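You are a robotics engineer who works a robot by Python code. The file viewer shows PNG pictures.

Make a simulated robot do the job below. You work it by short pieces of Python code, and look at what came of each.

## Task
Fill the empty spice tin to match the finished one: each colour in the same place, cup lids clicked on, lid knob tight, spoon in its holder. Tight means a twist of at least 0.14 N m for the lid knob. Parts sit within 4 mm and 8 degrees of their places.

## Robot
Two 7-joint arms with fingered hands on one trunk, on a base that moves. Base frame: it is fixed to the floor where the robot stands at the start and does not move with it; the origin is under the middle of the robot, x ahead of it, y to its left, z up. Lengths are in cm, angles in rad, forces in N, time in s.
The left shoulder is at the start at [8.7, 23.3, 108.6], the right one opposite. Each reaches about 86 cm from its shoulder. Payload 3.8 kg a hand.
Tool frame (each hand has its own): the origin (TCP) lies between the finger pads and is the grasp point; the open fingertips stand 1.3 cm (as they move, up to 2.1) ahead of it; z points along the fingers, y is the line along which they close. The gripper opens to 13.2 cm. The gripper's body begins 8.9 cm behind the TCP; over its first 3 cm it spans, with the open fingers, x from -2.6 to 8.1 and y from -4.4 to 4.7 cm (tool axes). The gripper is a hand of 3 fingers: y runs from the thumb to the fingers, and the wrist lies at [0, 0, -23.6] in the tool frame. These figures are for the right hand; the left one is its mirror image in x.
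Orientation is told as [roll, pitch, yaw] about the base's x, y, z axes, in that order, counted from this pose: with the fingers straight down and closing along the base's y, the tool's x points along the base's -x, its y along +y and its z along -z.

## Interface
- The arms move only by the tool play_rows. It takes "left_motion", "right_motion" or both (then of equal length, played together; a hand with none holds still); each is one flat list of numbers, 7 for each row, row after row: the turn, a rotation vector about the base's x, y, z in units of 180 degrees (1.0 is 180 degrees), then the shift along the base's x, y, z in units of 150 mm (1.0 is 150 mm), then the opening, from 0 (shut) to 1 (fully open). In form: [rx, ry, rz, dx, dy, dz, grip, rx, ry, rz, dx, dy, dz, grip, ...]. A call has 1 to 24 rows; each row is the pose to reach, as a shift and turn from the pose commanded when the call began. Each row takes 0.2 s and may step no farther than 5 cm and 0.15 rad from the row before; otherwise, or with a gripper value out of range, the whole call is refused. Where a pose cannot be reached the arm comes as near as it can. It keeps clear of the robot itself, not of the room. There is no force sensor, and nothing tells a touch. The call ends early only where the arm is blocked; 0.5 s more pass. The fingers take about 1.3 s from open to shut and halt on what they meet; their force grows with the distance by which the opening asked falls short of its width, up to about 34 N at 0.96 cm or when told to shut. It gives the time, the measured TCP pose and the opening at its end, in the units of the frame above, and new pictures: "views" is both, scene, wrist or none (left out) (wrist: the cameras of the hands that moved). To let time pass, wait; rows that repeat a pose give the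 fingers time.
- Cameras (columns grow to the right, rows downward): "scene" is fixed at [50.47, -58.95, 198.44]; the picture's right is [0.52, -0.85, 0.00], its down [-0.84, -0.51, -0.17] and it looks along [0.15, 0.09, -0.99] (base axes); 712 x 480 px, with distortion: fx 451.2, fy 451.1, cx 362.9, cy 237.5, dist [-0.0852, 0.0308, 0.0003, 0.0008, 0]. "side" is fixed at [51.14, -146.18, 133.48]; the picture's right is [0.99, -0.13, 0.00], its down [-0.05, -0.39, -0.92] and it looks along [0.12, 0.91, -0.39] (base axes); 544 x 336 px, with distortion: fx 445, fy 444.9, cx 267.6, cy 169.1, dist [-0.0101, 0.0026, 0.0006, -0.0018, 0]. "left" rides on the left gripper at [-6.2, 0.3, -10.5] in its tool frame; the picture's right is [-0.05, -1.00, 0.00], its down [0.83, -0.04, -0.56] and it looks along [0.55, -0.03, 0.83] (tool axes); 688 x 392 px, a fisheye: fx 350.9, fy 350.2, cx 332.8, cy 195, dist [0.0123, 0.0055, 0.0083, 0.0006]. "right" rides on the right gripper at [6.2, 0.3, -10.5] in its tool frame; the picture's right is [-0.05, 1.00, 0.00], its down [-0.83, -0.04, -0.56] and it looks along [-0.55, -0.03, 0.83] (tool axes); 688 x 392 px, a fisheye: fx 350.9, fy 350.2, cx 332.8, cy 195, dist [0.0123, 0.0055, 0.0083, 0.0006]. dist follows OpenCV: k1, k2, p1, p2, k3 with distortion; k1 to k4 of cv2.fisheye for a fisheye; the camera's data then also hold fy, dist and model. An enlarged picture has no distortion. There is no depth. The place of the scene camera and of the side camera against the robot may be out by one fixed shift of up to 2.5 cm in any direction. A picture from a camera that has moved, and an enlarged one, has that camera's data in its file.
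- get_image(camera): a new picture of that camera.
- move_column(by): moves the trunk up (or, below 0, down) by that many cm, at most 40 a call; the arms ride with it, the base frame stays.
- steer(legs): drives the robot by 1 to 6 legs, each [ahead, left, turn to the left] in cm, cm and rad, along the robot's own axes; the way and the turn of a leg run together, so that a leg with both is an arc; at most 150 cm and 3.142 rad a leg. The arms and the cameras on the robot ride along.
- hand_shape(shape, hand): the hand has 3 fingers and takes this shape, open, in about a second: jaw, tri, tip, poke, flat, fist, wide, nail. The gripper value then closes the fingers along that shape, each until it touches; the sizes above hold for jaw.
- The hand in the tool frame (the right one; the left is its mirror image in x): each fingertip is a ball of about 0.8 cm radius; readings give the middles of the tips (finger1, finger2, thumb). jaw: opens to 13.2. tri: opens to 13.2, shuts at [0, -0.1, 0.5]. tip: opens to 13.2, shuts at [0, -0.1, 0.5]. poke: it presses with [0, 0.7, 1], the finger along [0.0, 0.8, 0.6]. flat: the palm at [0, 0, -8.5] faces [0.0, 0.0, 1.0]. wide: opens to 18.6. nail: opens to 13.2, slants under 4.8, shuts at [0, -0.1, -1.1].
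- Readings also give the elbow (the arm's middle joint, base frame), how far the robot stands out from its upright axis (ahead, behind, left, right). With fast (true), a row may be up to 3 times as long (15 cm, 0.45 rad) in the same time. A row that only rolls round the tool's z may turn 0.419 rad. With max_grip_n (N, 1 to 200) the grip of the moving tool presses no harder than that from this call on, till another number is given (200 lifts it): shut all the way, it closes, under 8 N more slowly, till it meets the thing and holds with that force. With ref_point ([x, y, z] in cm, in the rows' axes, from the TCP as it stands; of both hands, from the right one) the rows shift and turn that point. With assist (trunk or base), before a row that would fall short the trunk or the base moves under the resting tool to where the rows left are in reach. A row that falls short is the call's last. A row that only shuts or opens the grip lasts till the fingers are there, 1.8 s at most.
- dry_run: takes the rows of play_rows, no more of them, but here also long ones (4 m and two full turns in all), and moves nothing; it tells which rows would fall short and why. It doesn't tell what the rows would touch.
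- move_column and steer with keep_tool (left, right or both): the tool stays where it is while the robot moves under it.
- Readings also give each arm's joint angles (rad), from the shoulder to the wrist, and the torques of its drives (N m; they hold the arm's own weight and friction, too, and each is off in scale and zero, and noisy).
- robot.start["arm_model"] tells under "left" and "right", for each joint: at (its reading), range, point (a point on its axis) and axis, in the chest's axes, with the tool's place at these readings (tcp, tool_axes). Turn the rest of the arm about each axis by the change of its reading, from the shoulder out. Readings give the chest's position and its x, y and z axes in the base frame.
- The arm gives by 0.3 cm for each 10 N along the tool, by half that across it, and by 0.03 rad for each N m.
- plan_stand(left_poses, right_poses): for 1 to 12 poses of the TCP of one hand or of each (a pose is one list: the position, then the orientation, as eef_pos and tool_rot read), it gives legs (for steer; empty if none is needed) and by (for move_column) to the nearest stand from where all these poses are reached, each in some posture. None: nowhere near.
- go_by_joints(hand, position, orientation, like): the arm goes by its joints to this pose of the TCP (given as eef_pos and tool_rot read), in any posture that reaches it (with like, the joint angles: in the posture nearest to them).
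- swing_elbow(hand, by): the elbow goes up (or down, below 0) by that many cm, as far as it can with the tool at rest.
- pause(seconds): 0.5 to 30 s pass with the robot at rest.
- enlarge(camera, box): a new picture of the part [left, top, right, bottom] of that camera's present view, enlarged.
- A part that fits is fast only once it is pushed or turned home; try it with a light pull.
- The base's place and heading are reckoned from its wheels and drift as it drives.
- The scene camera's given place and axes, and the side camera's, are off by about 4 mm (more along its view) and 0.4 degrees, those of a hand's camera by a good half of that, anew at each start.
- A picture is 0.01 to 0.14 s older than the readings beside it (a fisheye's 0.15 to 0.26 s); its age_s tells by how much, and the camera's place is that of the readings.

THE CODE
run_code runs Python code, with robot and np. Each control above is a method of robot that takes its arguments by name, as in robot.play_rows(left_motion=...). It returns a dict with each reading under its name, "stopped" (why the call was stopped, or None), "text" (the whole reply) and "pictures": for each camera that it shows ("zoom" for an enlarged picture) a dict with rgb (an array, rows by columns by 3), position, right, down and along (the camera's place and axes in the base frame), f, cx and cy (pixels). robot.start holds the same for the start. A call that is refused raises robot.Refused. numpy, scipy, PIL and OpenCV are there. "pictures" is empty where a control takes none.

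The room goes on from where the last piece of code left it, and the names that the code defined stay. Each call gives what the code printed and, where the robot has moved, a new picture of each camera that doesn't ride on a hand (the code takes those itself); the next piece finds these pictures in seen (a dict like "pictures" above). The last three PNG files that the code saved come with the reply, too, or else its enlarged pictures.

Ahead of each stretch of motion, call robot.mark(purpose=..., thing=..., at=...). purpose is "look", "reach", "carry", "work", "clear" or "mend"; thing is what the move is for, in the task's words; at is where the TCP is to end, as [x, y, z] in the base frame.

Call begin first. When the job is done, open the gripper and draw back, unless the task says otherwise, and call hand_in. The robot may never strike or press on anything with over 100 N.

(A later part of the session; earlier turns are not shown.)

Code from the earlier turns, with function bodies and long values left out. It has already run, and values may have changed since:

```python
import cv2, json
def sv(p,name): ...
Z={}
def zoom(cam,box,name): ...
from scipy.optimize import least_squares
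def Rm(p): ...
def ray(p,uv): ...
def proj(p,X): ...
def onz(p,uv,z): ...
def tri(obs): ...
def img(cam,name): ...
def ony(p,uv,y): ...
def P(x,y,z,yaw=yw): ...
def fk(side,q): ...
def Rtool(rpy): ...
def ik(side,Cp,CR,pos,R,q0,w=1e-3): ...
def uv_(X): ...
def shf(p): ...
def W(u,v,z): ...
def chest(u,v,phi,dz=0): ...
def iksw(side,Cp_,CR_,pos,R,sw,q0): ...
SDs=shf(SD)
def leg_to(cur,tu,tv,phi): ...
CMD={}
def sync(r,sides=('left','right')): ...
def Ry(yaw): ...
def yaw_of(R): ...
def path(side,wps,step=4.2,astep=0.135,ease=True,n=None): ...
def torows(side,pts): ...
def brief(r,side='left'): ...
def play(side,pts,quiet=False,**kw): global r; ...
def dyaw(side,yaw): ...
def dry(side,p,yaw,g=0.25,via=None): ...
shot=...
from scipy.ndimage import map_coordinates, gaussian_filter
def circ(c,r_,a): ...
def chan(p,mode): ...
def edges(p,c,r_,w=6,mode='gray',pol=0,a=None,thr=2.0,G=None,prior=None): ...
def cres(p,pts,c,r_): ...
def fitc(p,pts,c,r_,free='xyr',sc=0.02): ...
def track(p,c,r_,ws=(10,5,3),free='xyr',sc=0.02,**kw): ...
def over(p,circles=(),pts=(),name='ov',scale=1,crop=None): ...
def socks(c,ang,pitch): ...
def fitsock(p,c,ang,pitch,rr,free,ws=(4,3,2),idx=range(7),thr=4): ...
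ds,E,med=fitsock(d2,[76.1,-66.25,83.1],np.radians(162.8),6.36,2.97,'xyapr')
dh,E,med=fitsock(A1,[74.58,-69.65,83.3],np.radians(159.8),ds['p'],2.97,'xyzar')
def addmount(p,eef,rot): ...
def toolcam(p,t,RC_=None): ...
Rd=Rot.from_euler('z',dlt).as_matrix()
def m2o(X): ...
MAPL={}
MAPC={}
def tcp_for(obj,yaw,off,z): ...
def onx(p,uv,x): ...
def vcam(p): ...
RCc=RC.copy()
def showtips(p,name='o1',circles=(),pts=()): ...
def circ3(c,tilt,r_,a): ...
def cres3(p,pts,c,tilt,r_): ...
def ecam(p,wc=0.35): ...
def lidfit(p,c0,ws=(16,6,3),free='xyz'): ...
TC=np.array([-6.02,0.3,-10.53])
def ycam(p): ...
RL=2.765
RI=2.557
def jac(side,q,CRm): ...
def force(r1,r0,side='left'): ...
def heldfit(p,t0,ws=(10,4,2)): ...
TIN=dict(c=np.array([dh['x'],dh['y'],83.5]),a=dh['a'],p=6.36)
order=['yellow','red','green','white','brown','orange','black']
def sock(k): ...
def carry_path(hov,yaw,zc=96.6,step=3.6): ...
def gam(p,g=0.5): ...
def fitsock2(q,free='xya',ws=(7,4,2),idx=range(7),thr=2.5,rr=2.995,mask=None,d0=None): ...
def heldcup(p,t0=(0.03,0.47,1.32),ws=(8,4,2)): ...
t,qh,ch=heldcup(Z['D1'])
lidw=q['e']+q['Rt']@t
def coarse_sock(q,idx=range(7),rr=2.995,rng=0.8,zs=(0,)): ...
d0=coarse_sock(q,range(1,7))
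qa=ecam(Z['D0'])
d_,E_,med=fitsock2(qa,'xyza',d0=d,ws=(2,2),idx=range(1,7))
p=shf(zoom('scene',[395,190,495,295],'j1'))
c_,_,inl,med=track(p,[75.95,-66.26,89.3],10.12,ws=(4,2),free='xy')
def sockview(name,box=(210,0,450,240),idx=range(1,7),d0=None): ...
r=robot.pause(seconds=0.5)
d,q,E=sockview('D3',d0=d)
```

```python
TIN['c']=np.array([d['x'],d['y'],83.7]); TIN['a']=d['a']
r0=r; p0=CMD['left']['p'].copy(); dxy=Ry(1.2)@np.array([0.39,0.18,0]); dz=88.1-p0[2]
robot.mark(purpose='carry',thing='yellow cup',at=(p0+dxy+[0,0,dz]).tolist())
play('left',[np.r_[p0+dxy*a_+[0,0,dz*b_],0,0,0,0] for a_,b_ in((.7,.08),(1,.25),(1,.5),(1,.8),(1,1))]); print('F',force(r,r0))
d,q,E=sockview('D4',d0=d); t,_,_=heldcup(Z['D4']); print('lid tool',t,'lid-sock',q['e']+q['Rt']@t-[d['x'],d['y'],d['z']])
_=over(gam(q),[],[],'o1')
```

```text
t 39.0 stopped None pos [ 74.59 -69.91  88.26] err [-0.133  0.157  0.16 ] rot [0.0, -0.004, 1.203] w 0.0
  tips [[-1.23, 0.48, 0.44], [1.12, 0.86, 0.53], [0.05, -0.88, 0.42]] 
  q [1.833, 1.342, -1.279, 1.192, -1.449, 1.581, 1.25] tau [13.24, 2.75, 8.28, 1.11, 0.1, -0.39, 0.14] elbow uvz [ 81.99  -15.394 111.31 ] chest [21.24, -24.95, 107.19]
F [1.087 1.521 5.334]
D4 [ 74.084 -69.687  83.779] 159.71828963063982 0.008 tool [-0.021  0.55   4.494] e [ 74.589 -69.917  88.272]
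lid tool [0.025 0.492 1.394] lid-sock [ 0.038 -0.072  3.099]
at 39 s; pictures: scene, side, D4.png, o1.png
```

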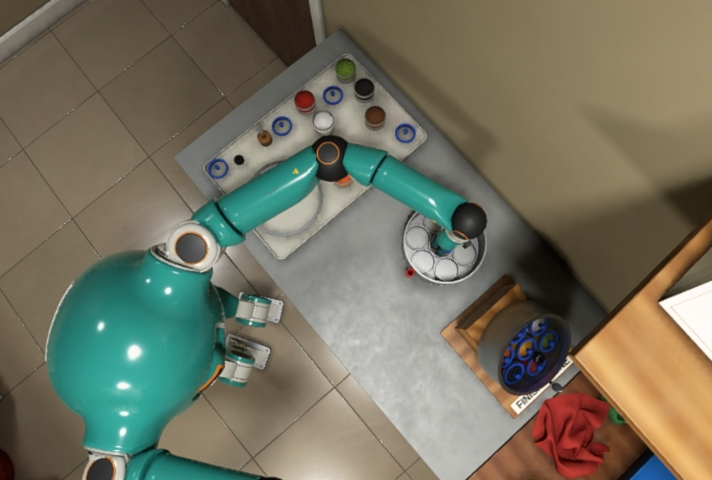

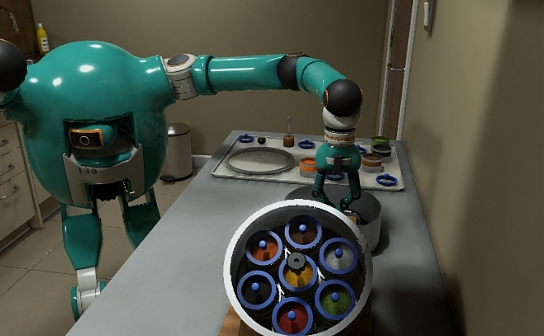

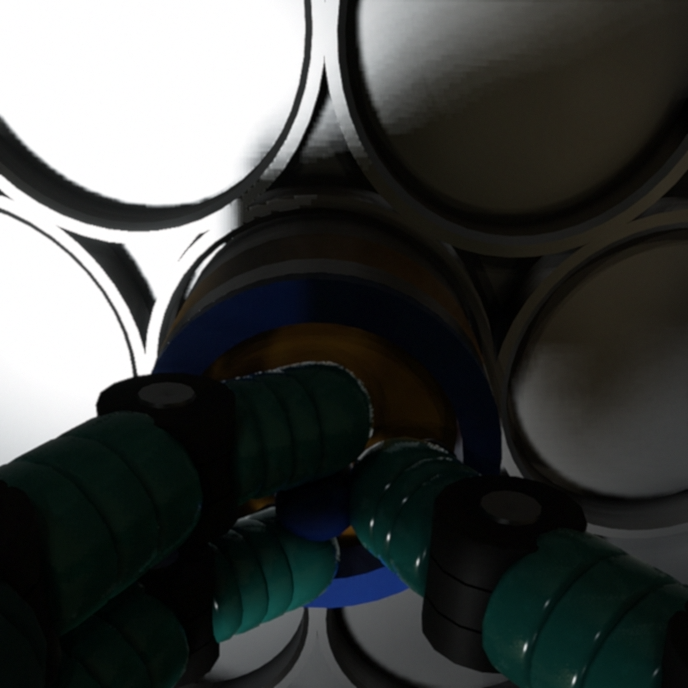

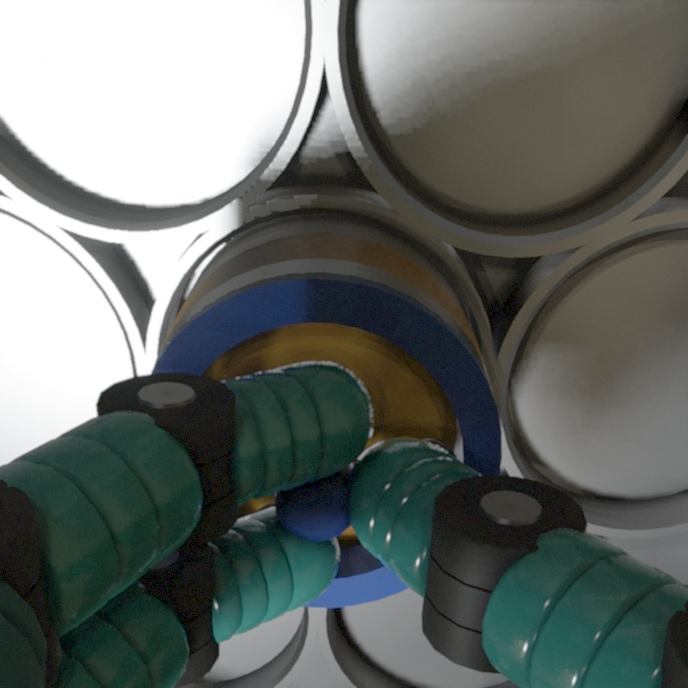

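```python
p0=CMD['left']['p'].copy()
robot.mark(purpose='carry',thing='yellow cup',at=(p0+[0,0,-.35]).tolist())
play('left',[np.r_[p0+[0,0,-.35],0,0,0,0]]); print('F',force(r,r0))
d,q,E=sockview('D5',d0=d); t,_,_=heldcup(Z['D5']); print('lid tool',t,'lid-sock',q['e']+q['Rt']@t-[d['x'],d['y'],d['z']])
p0=CMD['left']['p'].copy()
robot.mark(purpose='clear',thing='yellow cup',at=(p0+[0,0,3]).tolist())
play('left',[np.r_[p0+[0,0,.4],0,0,0,0.05],np.r_[p0+[0,0,.45],0,0,0,0.12]])
d,q,E=sockview('D6',d0=d); t,_,_=heldcup(Z['D6']); print('lid tool',t,'lid-sock',q['e']+q['Rt']@t-[d['x'],d['y'],d['z']])
_=over(gam(q),[],[],'o1')
```

```text
t 39.4 stopped None pos [ 74.59 -69.89  88.22] err [-0.133  0.177  0.47 ] rot [-0.001, 0.005, 1.203] w 0.0
  tips [[-1.23, 0.48, 0.44], [1.12, 0.86, 0.53], [0.05, -0.88, 0.42]] 
  q [1.827, 1.344, -1.278, 1.196, -1.449, 1.574, 1.25] tau [10.78, 1.56, 6.19, 1.5, 0.1, -0.43, 0.05] elbow uvz [ 81.769 -15.204 110.99 ] chest [21.19, -24.9, 107.2]
F [ 1.114  1.718 11.28 ]
D5 [ 74.082 -69.774  83.703] 159.89708602247774 0.007 tool [0.012 0.565 4.547] e [ 74.614 -69.945  88.251]
lid tool [0.003 0.493 1.29 ] lid-sock [ 0.071 -0.002  3.257]
t 40.7 stopped None pos [ 74.59 -69.91  88.21] err [-0.133  0.157  0.01 ] rot [0.0, 0.0, 1.202] w 2.01
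  tips [[-1.23, 1.72, 0.49], [1.2, 1.62, 0.53], [-0.05, -1.75, 0.36]] 
  q [1.829, 1.344, -1.278, 1.194, -1.449, 1.58, 1.25] tau [13.4, 2.88, 8.07, 1.59, 0.01, -0.06, 0.08] elbow uvz [ 81.769 -15.204 110.99 ] chest [21.23, -24.98, 107.18]
D6 [ 74.088 -69.735  83.686] 159.8580422163663 0.006 tool [-0.004  0.57   4.555] e [ 74.617 -69.944  88.242]
lid tool [-0.028  0.5    1.273] lid-sock [ 0.073 -0.003  3.282]
at 41 s; pictures: scene, side, D5.png, D6.png, o1.png
```

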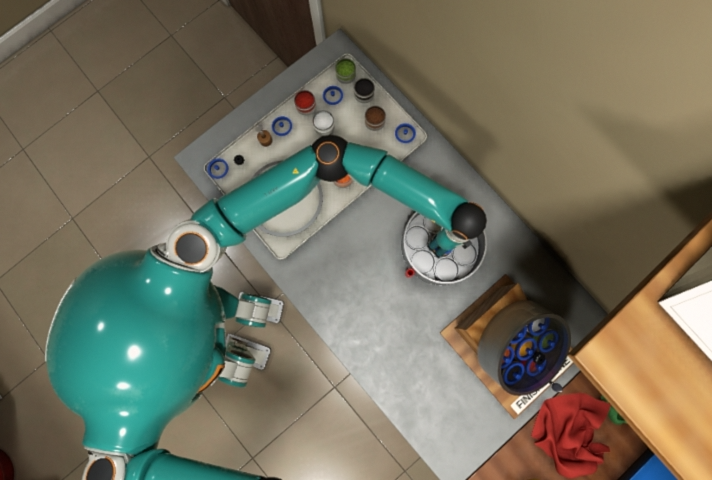

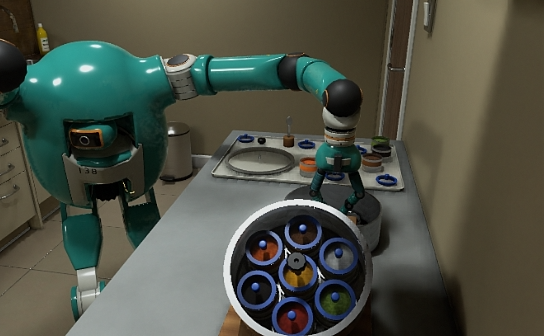

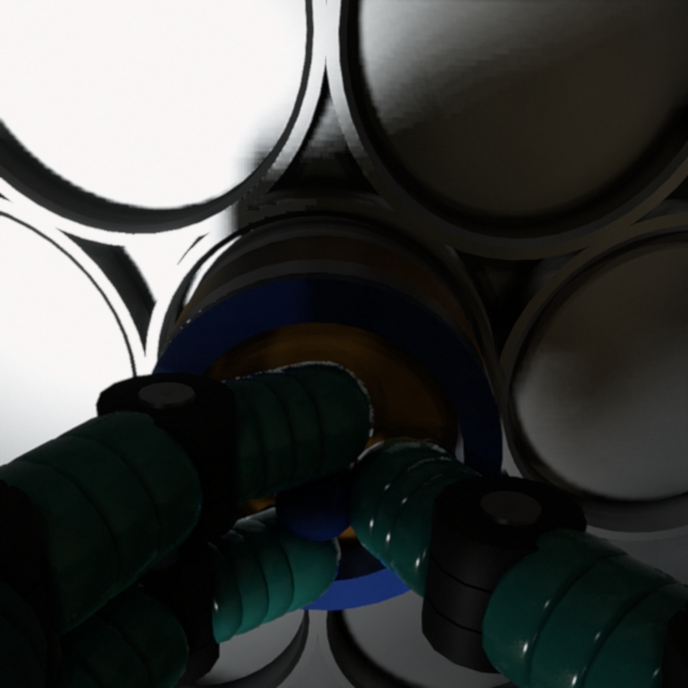

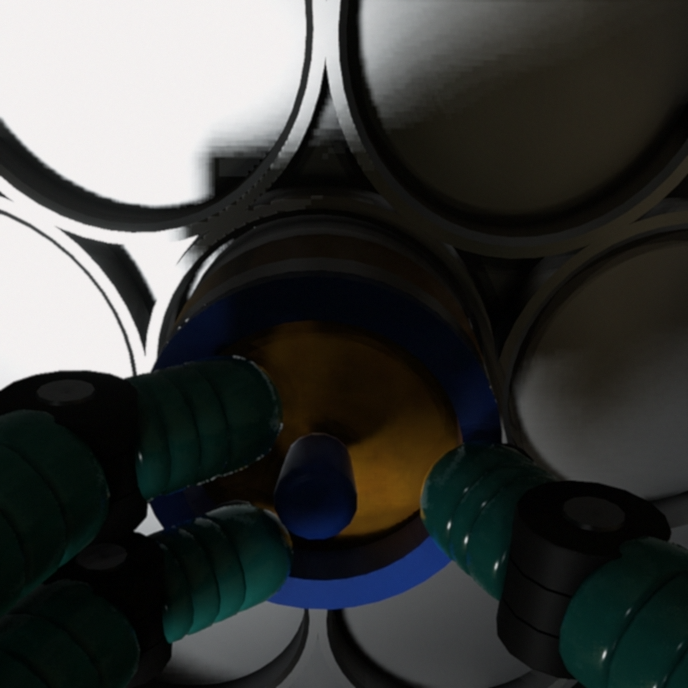

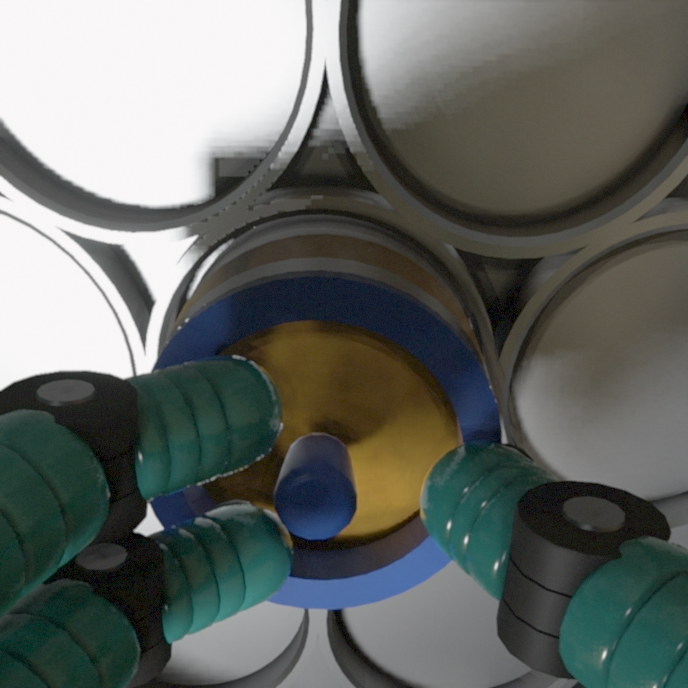

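```python
q=toolcam(Z['C3'],TC); print('DIP',onx(q,(18,290),-2.3),onx(q,(580,425),-1.1))
def handpts(opn=True):
    if opn: ch=[[(x,1.6,.45),(x,3.15,-1.6),(x,4.3,-4.6)] for x in(-1.2,1.2)]+[[(0,-1.7,.4),(0,-3.35,-1.4),(0,-5.3,-4.4)]]
    else: ch=[[(x,.8,.45),(x,2.4,-1.6),(x,3.8,-4.6)] for x in(-1.2,1.2)]+[[(0,-.9,.4),(0,-2.6,-1.4),(0,-4.9,-4.4)]]
    P_=[];Rr=[]
    for c_ in ch:
        c_=np.array(c_)
        for f_ in np.linspace(0,1,5): P_+=[c_[0]+f_*(c_[1]-c_[0]),c_[1]+f_*(c_[2]-c_[1])]; Rr+=[.8+.25*f_,1.05+.15*f_]
    return np.array(P_),np.array(Rr)
def clr_cups(tcp,yaw,cups):
    P_,Rr=handpts(); X=tcp+P_@Ry(yaw).T; m=9
    for c_ in cups:
        dr=np.maximum(np.hypot(X[:,0]-c_[0],X[:,1]-c_[1])-2.77,0); dz=np.maximum(X[:,2]-86.6,0); m=min(m,(np.hypot(dr,dz)-Rr).min())
    return m
def clr_tin(tcp,yaw):
    P_,Rr=handpts(); X=tcp+P_@Ry(yaw).T
    dr=np.maximum(9.8-np.hypot(X[:,0]-TIN['c'][0],X[:,1]-TIN['c'][1]),0); dz=np.maximum(X[:,2]-89.5,0); return (np.hypot(dr,dz)-Rr).min()
TIN['c']=np.array([74.10,-69.77,83.7]); TIN['a']=np.radians(159.8)
for k in order[1:]:
    print(k,[(y,round(float(clr_tin(tcp_for(sock(k),np.radians(y),(0,.45),88.25),np.radians(y))),1)) for y in range(-60,170,10) if clr_tin(tcp_for(sock(k),np.radians(y),(0,.45),88.25),np.radians(y))>0.0])
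CUP={k:m2o(v)+[-0.12,0.1,0.25] for k,v in MAPC.items()}; CUP['brown']=np.array([95.95,-38.4,86.55])
LID={k:m2o(MAPL[k])+[0,-0.05,0.12] for k in('L1','L2','L3')}; LID['L4']=MAPL['L4o']-[0,.08,.18]; LID['L6']=MAPL['L6o']-[0,.08,.18]
for l,left in (('L6',order),('L4',order),('L3',order),('L2',['red','green','orange'])):
    print(l,[(y,round(float(clr_cups(tcp_for(LID[l],np.radians(y),(0,.3),84.8),np.radians(y),[CUP[k] for k in left if k!='yellow'])),1)) for y in range(-30,170,15)])
```

```text
DIP [-2.3    2.917 -1.799] [-1.1   -2.623 -1.722]
red [(-40, 0.3), (-30, 0.7), (-20, 0.7), (-10, 0.4), (0, 0.1), (140, 0.1), (150, 0.4), (160, 0.8)]
green [(20, 0.3), (30, 0.7), (40, 0.7), (50, 0.4), (60, 0.1)]
white [(-60, 0.2), (80, 0.3), (90, 0.7), (100, 0.7), (110, 0.4), (120, 0.1)]
brown [(-40, 0.1), (-30, 0.4), (-20, 0.8), (-10, 0.7), (0, 0.2), (140, 0.3), (150, 0.7), (160, 0.7)]
orange [(20, 0.1), (30, 0.4), (40, 0.8), (50, 0.7), (60, 0.2)]
black [(-60, 0.1), (80, 0.1), (90, 0.4), (100, 0.8), (110, 0.7), (120, 0.2)]
L6 [(-30, 1.9), (-15, 1.7), (0, 1.9), (15, 1.8), (30, 1.7), (45, 2.0), (60, 2.6), (75, 3.3), (90, 4.1), (105, 4.5), (120, 4.2), (135, 3.2), (150, 2.1), (165, 1.2)]
L4 [(-30, 2.5), (-15, 2.0), (0, 1.3), (15, 0.6), (30, 0.1), (45, 0.0), (60, 0.3), (75, 0.1), (90, 0.1), (105, 0.4), (120, 1.1), (135, 1.8), (150, 2.4), (165, 2.8)]
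L3 [(-30, -0.8), (-15, -0.7), (0, -0.3), (15, 0.7), (30, 1.7), (45, 2.6), (60, 2.1), (75, 1.7), (90, 0.9), (105, 0.3), (120, -0.2), (135, -0.3), (150, -0.1), (165, -0.3)]
L2 [(-30, 1.2), (-15, 1.9), (0, 1.5), (15, 1.0), (30, 0.9), (45, 1.1), (60, 0.5), (75, -0.2), (90, -0.6), (105, -0.4), (120, 0.3), (135, 1.2), (150, 2.3), (165, 3.1)]
at 41 s; pictures: none, as the robot has not moved
```

```python
def go_lid(l,yaw,zc=92.6):
    hov=tcp_for(LID[l],yaw,(0.0,0.35),86.7); p0=CMD['left']['p'].copy(); D=(hov-p0)*[1,1,0]; Ln=np.linalg.norm(D); rv=dyaw('left',yaw)
    def at(s,z): x=p0+D*s; x[2]=z; return x
    robot.mark(purpose='reach',thing='cup lid',at=[hov[0],hov[1],84.8])
    w=[(at(0,p0[2]+2.0),rv*0,None),(at(2.5/Ln,zc-0.5),rv*0.1,None),(at(0.5,zc),rv*0.6,None),(at(1-3.0/Ln,91.0),rv,None),(at(1,88.2),rv,None),(hov,rv,None)]
    pts=path('left',w,step=3.8); print(len(pts),'rows'); play('left',pts)
    p=shot('H',[230,30,450,250]); c,q,inl,med=lidfit(p,LID[l],ws=(30,10,4,2)); print('lid',c,round(med,3),len(inl),'tool',q['Rt'].T@(c-q['e'])); showtips(p,'o1',[],[inl])
    LID[l]=c; return c,q
c,q=go_lid('L6',1.15)
```

```text
11 rows
t 43.3 stopped None pos [ 96.78 -47.28  86.76] err [-0.275  0.139  0.06 ] rot [0.002, -0.002, 1.153] w 1.61
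  tips [[-1.2, 1.6, 0.53], [1.16, 1.51, 0.56], [-0.03, -1.68, 0.37]] 
  q [1.478, 1.82, -1.304, 1.04, -1.199, 1.424, 0.511] tau [7.64, 9.17, 8.51, -0.44, -0.2, -0.09, 0.05] elbow uvz [ 81.028   0.223 113.67 ] chest [21.19, -25.02, 107.27]
lid [ 96.692 -47.447  83.303] 0.005 82 tool [0.264 0.028 3.463]
at 43 s; pictures: scene, side, H.png, o1.png
```

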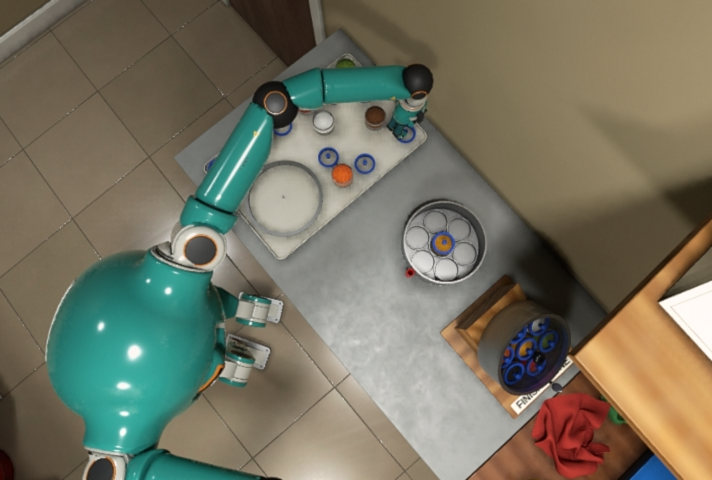

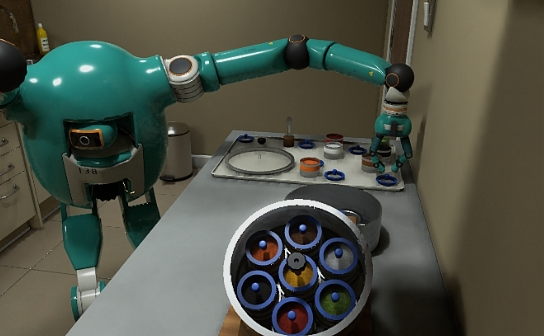

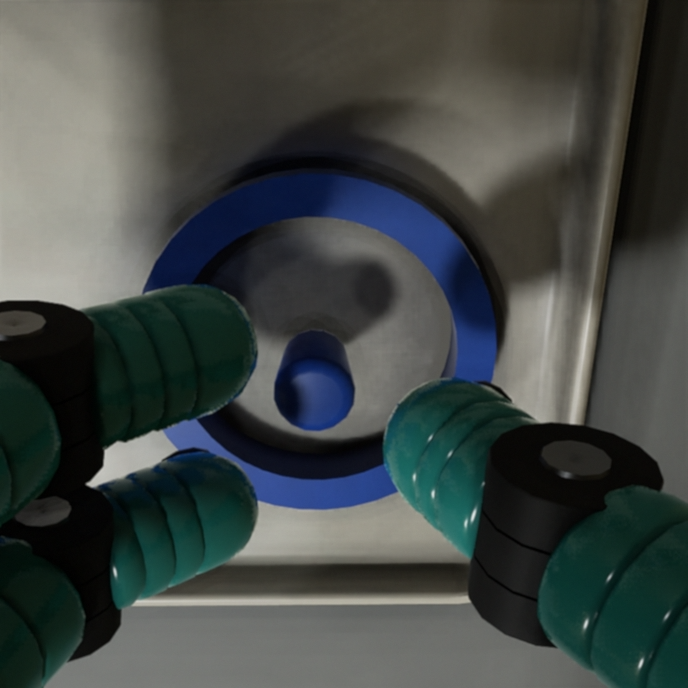

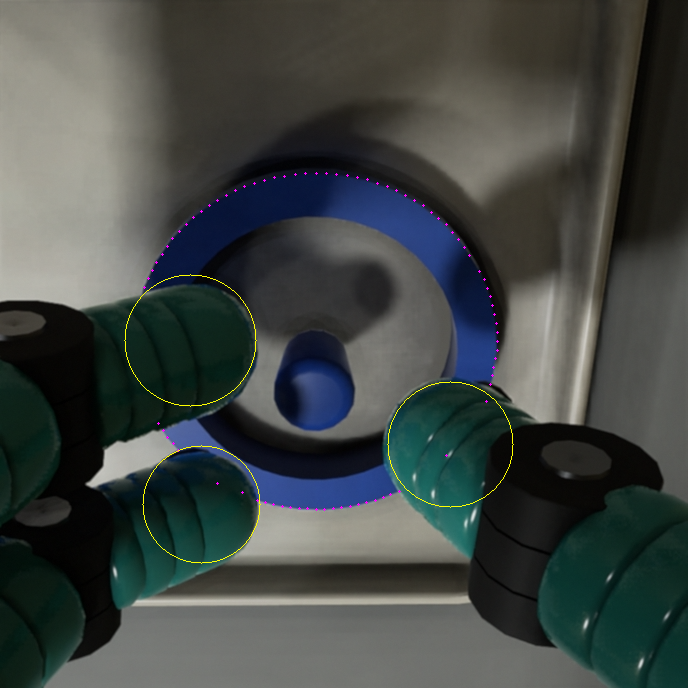

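```python
def grab_lid(l,c,q,zl=83.42,keep=0.6):
    yaw=yaw_of(CMD['left']['R']); err=(q['e']-CMD['left']['p'])*[1,1,0]
    tgt=tcp_for(c,yaw,(0.0,0.33),zl+1.2)-keep*err; p0=CMD['left']['p'].copy(); D=tgt-p0
    play('left',[np.r_[p0+D*np.array([a_,a_,b_]),0,0,0,.12] for a_,b_ in((.8,.3),(1,.65),(1,.9),(1,1))])
    p=shot('H2',[230,30,450,250]); t,med,n=heldfit(p,(0,.33,1.4),ws=(20,6,2)); print('lid tool',t,round(med,3),n)
    if abs(t[0])>0.22 or not(0.0<t[1]<0.65) or t[2]>1.55: print('NOT CLOSED'); showtips(p); return False
    close_lid(); return True
def close_lid():
    play('left',[np.r_[CMD['left']['p'],0,0,0,0.0]],max_grip_n=5)
    p=shot('H3',[230,30,450,250]); t,med,n=heldfit(p,(0,.4,1.4),ws=(14,5,2)); print('held',t,round(med,3),n)
ok=grab_lid('L6',c,q)
```

```text
t 44.3 stopped None pos [ 97.05 -47.55  84.86] err [-0.079  0.148  0.24 ] rot [0.001, -0.002, 1.153] w 1.61
  tips [[-1.2, 1.6, 0.53], [1.16, 1.51, 0.56], [-0.03, -1.68, 0.37]] 
  q [1.445, 1.794, -1.314, 1.028, -1.183, 1.379, 0.506] tau [6.57, 8.76, 7.43, -0.56, -0.07, -0.17, -0.07] elbow uvz [ 81.264  -0.078 113.12 ] chest [21.2, -25.0, 107.27]
lid tool [0.037 0.316 1.566] 0.004 86
NOT CLOSED
at 44 s; pictures: scene, side, H2.png, o1.png
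```

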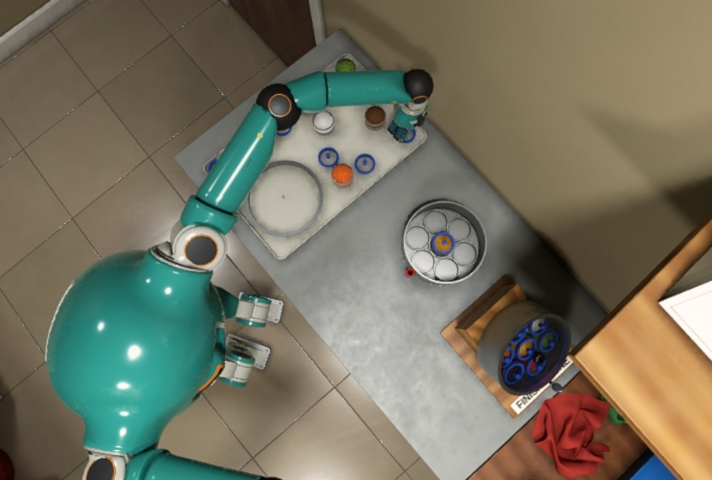

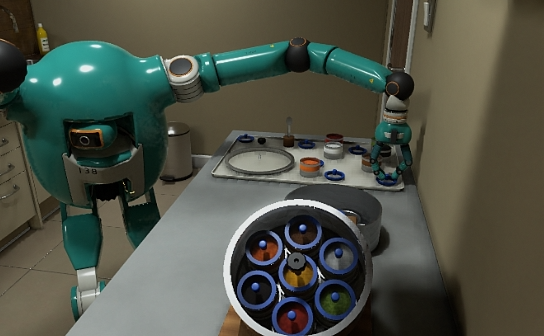

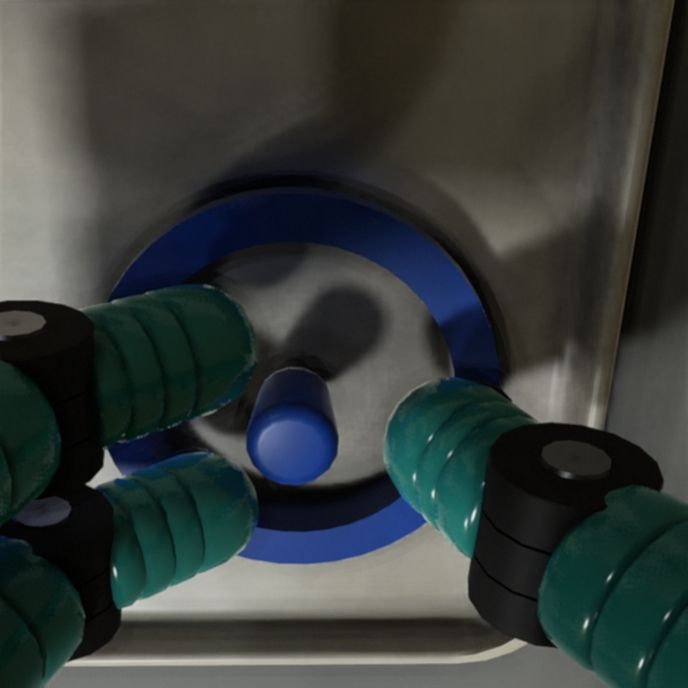

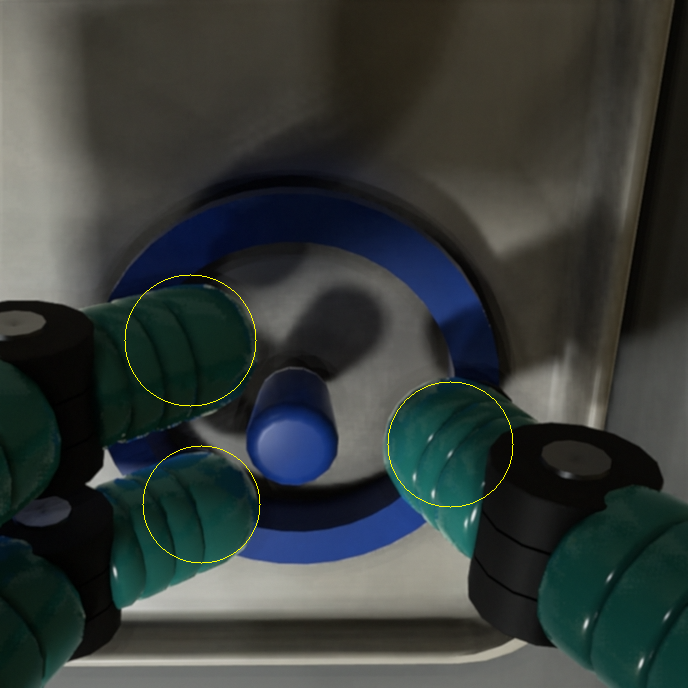

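```python
def close_lid(t=None):
    p0=CMD['left']['p'].copy(); rows=[]
    if t is not None:
        dt=np.array(t)-[0,0.33,1.38]; dt[:2]=np.where(np.abs(dt[:2])>[0.1,0.2],dt[:2],0); dt[2]=dt[2] if dt[2]>0.07 else 0
        if np.abs(dt).max()>0: p0=p0+CMD['left']['R']@dt; rows=[np.r_[p0,0,0,0,.12]]
    play('left',rows+[np.r_[p0,0,0,0,0.0]],max_grip_n=5)
    p=shot('H3',[230,30,450,250]); t,med,n=heldfit(p,(0,.4,1.4),ws=(14,5,2)); print('held',t,round(med,3),n); return t
def grab_lid(l,c,q,keep=0.6):
    yaw=yaw_of(CMD['left']['R']); err=(q['e']-CMD['left']['p'])*[1,1,0]
    tgt=tcp_for(c,yaw,(0.0,0.33),min(c[2]+0.05,83.42)+1.15)-keep*err; p0=CMD['left']['p'].copy(); D=tgt-p0
    play('left',[np.r_[p0+D*np.array([a_,a_,b_]),0,0,0,.12] for a_,b_ in((.8,.3),(1,.65),(1,.9),(1,1))])
    p=shot('H2',[230,30,450,250]); t,med,n=heldfit(p,(0,.33,1.4),ws=(20,6,2)); print('lid tool',t,round(med,3),n)
    if abs(t[0])>0.35 or not(-0.1<t[1]<0.75) or t[2]>1.75 or n<50: print('NOT CLOSED'); showtips(p); return None
    return close_lid(t)
def lid_to_cup(k,yaw,t):
    p0=CMD['left']['p'].copy(); hov=tcp_for(CUP[k],yaw,t[:2],90.1); rv=dyaw('left',yaw)
    robot.mark(purpose='carry',thing='cup lid',at=[hov[0],hov[1],88.15])
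    D=(hov-p0)*[1,1,0]; Ln=np.linalg.norm(D)
    def at(s,z): x=p0+D*s; x[2]=z; return x
    pts=path('left',[(at(0,p0[2]+1.6),rv*0,None),(at(min(.25,1.5/Ln),89.0),rv*.2,None),(at(.6,90.3),rv*.7,None),(hov,rv,None)],step=2.6); print(len(pts),'rows')
    play('left',pts)
def cgrad(p):
    I=np.log(np.asarray(p['rgb'],float)+14)*70; return [gaussian_filter(I[...,i],1.0) for i in range(3)]
CUPM=[(0,RL),(0,RI),(-.52,RL),(-1.79,RL),(-3.58,RL)]
def cupfit(p,c0,lidw,rng=0.6,z=86.55):
    q=ecam(p); G=cgrad(p); cd=q['position']-c0; a0=np.arctan2(cd[1],cd[0]); a=a0+np.radians(np.linspace(-62,62,40))
    lp=proj(q,circ(lidw-[0,0,.3],RL+.03,np.linspace(0,2*np.pi,60))).astype(np.float32); lp2=proj(q,circ(lidw,RL+.03,np.linspace(0,2*np.pi,60))).astype(np.float32)
    M=np.ones(G[0].shape,np.uint8); cv2.fillConvexPoly(M,cv2.convexHull(np.int32(np.vstack([lp,lp2]))),0); M=cv2.erode(M,np.ones((7,7),np.uint8)).astype(float)
    def score(x,y,h=2.0):
        s=0
        for dz,r_ in CUPM:
            c_=np.array([x,y,z+dz]); P0=proj(q,circ(c_,r_,a)); N=proj(q,circ(c_,r_+.02,a))-P0; N/=np.linalg.norm(N,axis=1)[:,None]
            A_=(P0+h*N).T[::-1];B_=(P0-h*N).T[::-1]; m=map_coordinates(M,P0.T[::-1],order=0)
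            g=np.sqrt(sum((map_coordinates(g_,A_,order=1,mode='nearest')-map_coordinates(g_,B_,order=1,mode='nearest'))**2 for g_ in G))
            s+=(np.sqrt(np.minimum(g,60))*m).sum()
        return s
    g1=np.arange(-rng,rng+.01,.05); Sx=np.array([[score(c0[0]+dx,c0[1]+dy,2.5) for dy in g1] for dx in g1]); i,j=np.unravel_index(Sx.argmax(),Sx.shape); x,y=c0[0]+g1[i],c0[1]+g1[j]
    g2=np.arange(-.06,.061,.012); S2=np.array([[score(x+dx,y+dy,1.5) for dy in g2] for dx in g2]); i,j=np.unravel_index(S2.argmax(),S2.shape)
    c=np.array([x+g2[i],y+g2[j],z]); return c,q,Sx.max()/np.median(Sx)
def look_cup(k,t):
    p=shot('K',[245,35,405,195]); t,med,n=heldfit(p,t,ws=(12,5,2)); q=ecam(p); lidw=q['e']+q['Rt']@t
    c,q,ql=cupfit(p,CUP[k],lidw); print('held',t,round(med,3),n,'cup',c,'quality',round(ql,2),'cup-lid',c-lidw)
    over(gam(q,.7),[(c+[0,0,dz],r_) for dz,r_ in CUPM]+[(lidw,RL)],[],'o1'); return c,lidw,q,t
t=close_lid((0.037,0.316,1.566))
if abs(t[0])<.2 and .2<t[1]<.65 and t[2]<1.5:
    lid_to_cup('brown',0.7,t); c,lidw,q,t=look_cup('brown',t); _=zoom('side',[345,130,400,175],'j1')
```

```text
t 45.2 stopped None pos [ 97.13 -47.6   84.83] err [0.001 0.098 0.396] rot [-0.006, 0.0, 1.154] w 0.39
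  tips [[-1.2, 1.01, 0.51], [1.2, 1.0, 0.48], [-0.01, -1.13, 0.47]] 
  q [1.442, 1.794, -1.314, 1.028, -1.183, 1.374, 0.506] tau [5.24, 7.33, 5.78, -0.1, -0.16, -0.18, -0.02] elbow uvz [ 81.264  -0.078 113.12 ] chest [21.14, -24.99, 107.27]
held [-0.028  0.454  1.331] 0.005 79
6 rows
t 46.9 stopped None pos [ 96.26 -38.68  90.03] err [ 0.039  0.085 -0.07 ] rot [0.001, -0.002, 0.7] w 0.0
  tips [[-1.18, 0.76, 0.54], [1.21, 0.64, 0.48], [0.02, -0.79, 0.44]] 
  q [1.564, 2.091, -1.471, 1.272, -1.121, 1.388, 0.002] tau [3.62, 6.92, 8.3, -1.65, -0.06, 0.04, 0.04] elbow uvz [ 77.112   6.712 117.73 ] chest [21.18, -25.01, 107.33]
held [-0.041  0.484  1.437] 0.006 50 cup [ 96.174 -38.5    86.55 ] quality 1.85 cup-lid [ 0.199 -0.305 -2.056]
j1 (333, 544, 3) {'position': array([  51.19, -146.17,  133.48]), 'right': array([ 0.991, -0.134,  0.   ]), 'down': array([-0.052, -0.388, -0.92 ]), 'along': array([ 0.123,  0.912, -0.392]), 'f': 3286.1, 'cx': -504.3, 'cy': 289.4, 'age_s': 0.085}
at 47 s; pictures: scene, side, K.png, o1.png, j1.png
```

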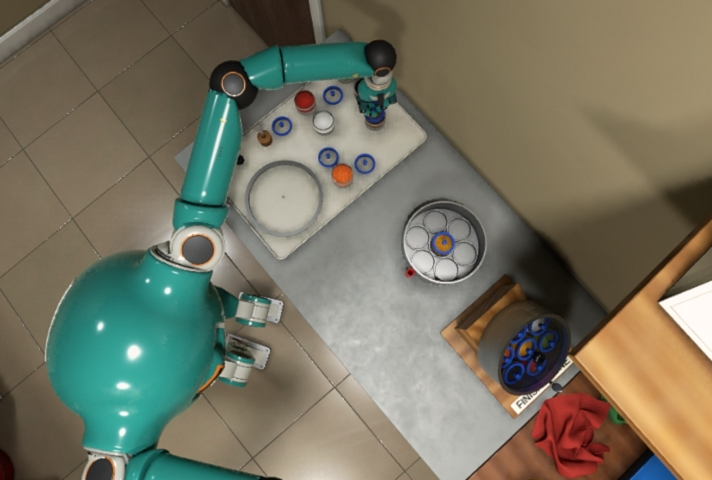

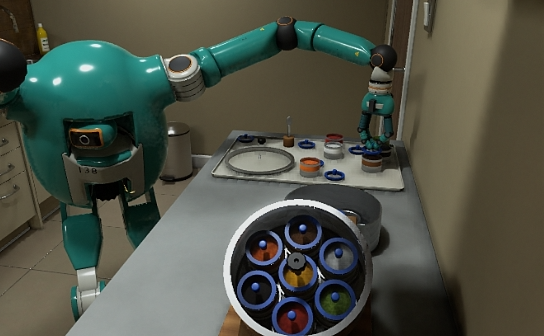

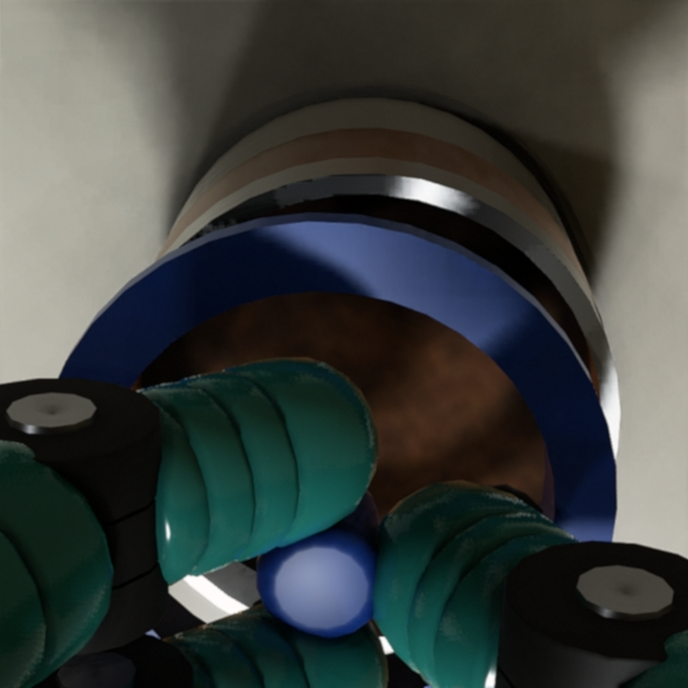

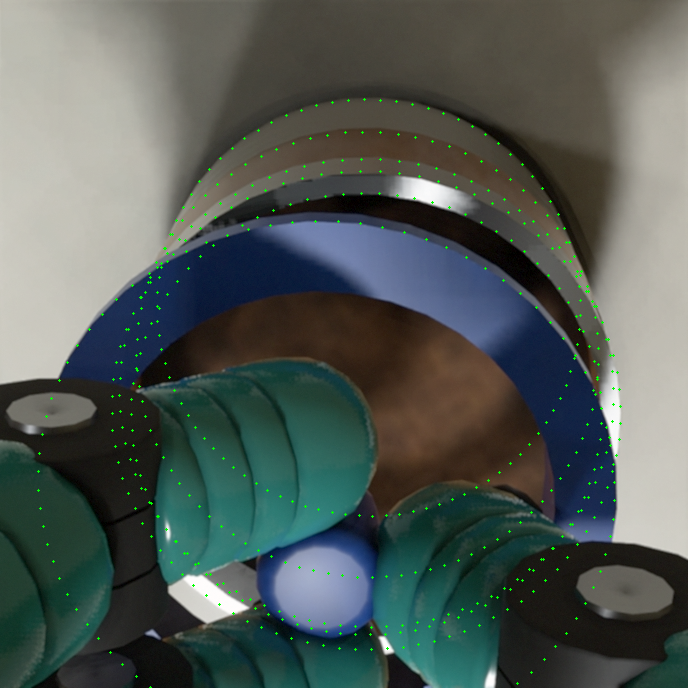

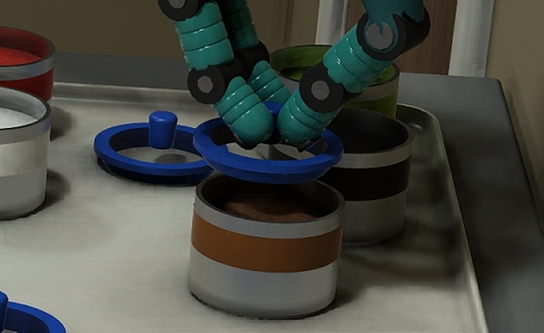

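```python
def enter_cup(k,c,lidw,q,t,keep=0.7):
    p0=CMD['left']['p'].copy(); err=(q['e']-p0)*[1,1,0]; dxy=(c-lidw)*[1,1,0]+(1-keep)*err; dz=88.42-p0[2]
    robot.mark(purpose='carry',thing='cup lid',at=(p0+dxy+[0,0,dz]).tolist())
    play('left',[np.r_[p0+dxy*a_+[0,0,dz*b_],0,0,0,0] for a_,b_ in((.9,.25),(1,.6),(1,.87),(1,1))])
    CUP[k]=c; return look_cup(k,t)
c,lidw,q,t=enter_cup('brown',c,lidw,q,t); _=zoom('side',[352,140,392,175],'j1')
```

```text
t 48.1 stopped None pos [ 96.3  -38.84  88.45] err [-0.13   0.179  0.03 ] rot [0.005, -0.002, 0.701] w 0.0
  tips [[-1.18, 0.76, 0.54], [1.21, 0.64, 0.48], [0.02, -0.79, 0.44]] 
  q [1.543, 2.066, -1.494, 1.267, -1.105, 1.344, 0.002] tau [3.32, 7.23, 8.58, -1.37, -0.04, -0.2, 0.02] elbow uvz [ 77.513   6.202 117.66 ] chest [21.18, -24.99, 107.34]
held [-0.035  0.486  1.477] 0.007 50 cup [ 96.086 -38.376  86.55 ] quality 1.87 cup-lid [ 0.073  0.079 -0.386]
j1 (333, 544, 3) {'position': array([  51.19, -146.17,  133.48]), 'right': array([ 0.991, -0.134,  0.   ]), 'down': array([-0.052, -0.388, -0.92 ]), 'along': array([ 0.123,  0.912, -0.392]), 'f': 4221.7, 'cx': -720.7, 'cy': 277.1, 'age_s': 0.084}
at 48 s; pictures: scene, side, K.png, o1.png, j1.png
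```

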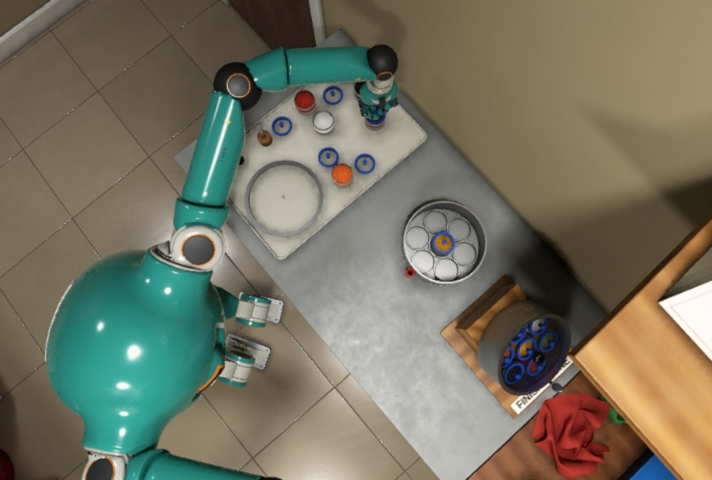

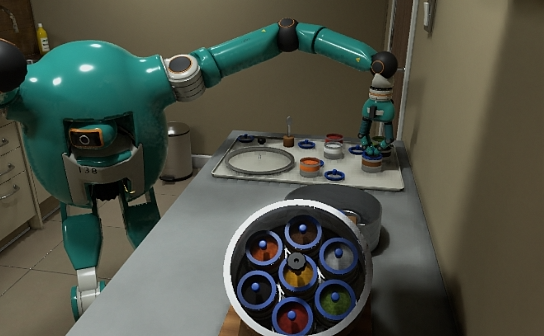

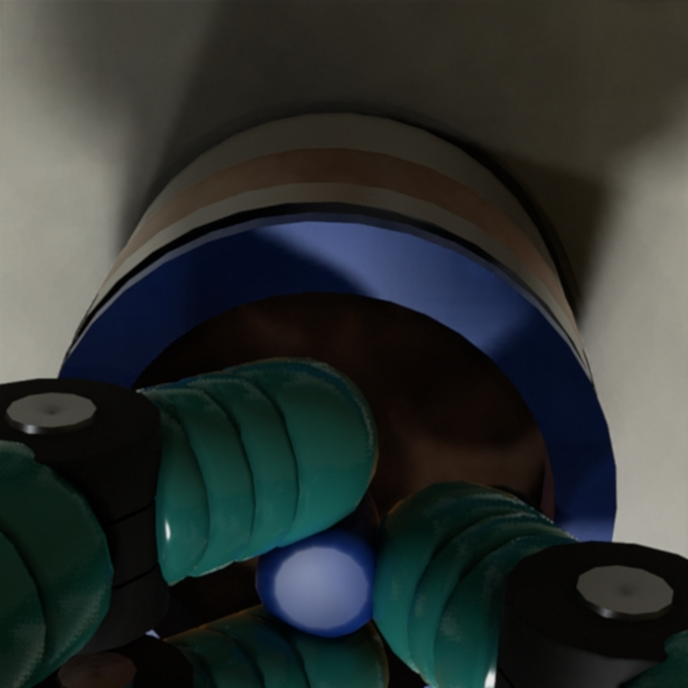

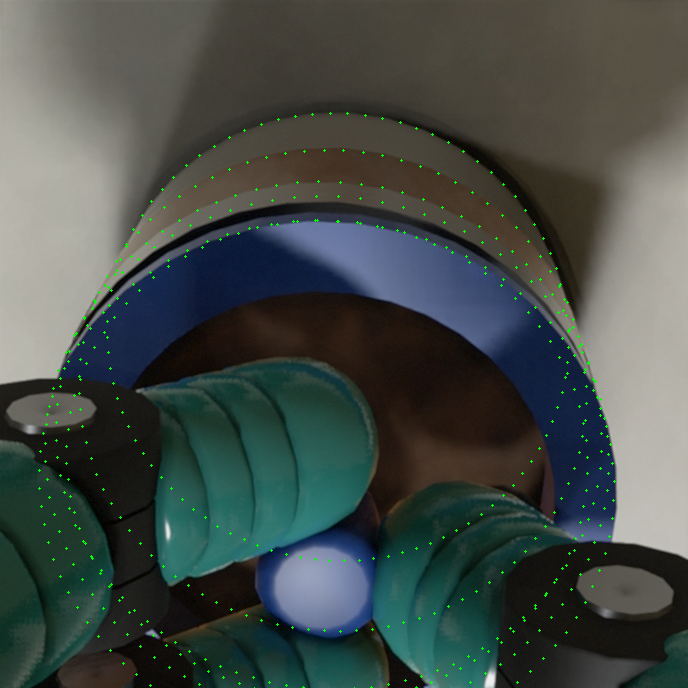

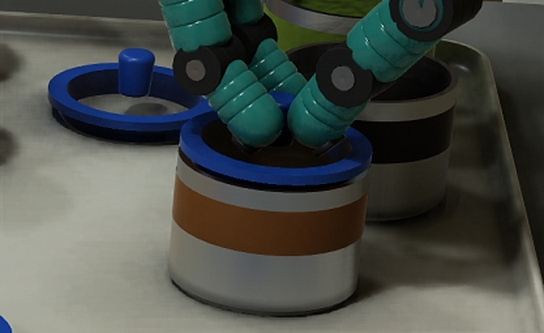

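```python
def press_lift(k,c,lidw,t,zb=86.95):
    p0=CMD['left']['p'].copy(); dxy=(c-lidw)*[1,1,0]*0.5; b=p0+dxy
    robot.mark(purpose='work',thing='cup lid',at=[b[0],b[1],88.15])
    def at(z): x=b.copy(); x[2]=z; return np.r_[x,0,0,0,0]
    play('left',[at(z) for z in (88.1,87.7,87.3,zb,zb,87.6,88.3,88.9,89.3)])
    p=shot('P',[245,35,405,195]); t,med,n=heldfit(p,t,ws=(12,5,2)); print('held',t,round(med,3),n)
    u=proj(SDs,(CMD['left']['p']-[dh['x'],dh['y'],3])@Rd+[ds['x'],ds['y'],0])[0]
    zoom('side',[int(u[0]-22),int(u[1]-20),int(u[0]+22),int(u[1]+20)],'j1'); return t
t=press_lift('brown',c,lidw,t)
```

```text
t 50.3 stopped None pos [ 96.47 -38.81  89.36] err [0.003 0.17  0.06 ] rot [0.005, -0.002, 0.701] w 0.0
  tips [[-1.17, 0.89, 0.57], [1.21, 0.64, 0.48], [-0.02, -0.61, 0.37]] 
  q [1.534, 2.077, -1.468, 1.262, -1.107, 1.367, -0.003] tau [4.34, 6.63, 8.63, -1.81, -0.2, -0.02, 0.08] elbow uvz [ 76.894   6.577 117.69 ] chest [21.19, -24.99, 107.33]
held [-0.044  0.519  1.634] 0.005 32
j1 (333, 544, 3) {'position': array([  51.19, -146.17,  133.48]), 'right': array([ 0.991, -0.134,  0.   ]), 'down': array([-0.052, -0.388, -0.92 ]), 'along': array([ 0.123,  0.912, -0.392]), 'f': 3691.8, 'cx': -629.3, 'cy': 275.2, 'age_s': 0.067}
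at 50 s; pictures: scene, side, P.png, j1.png
```

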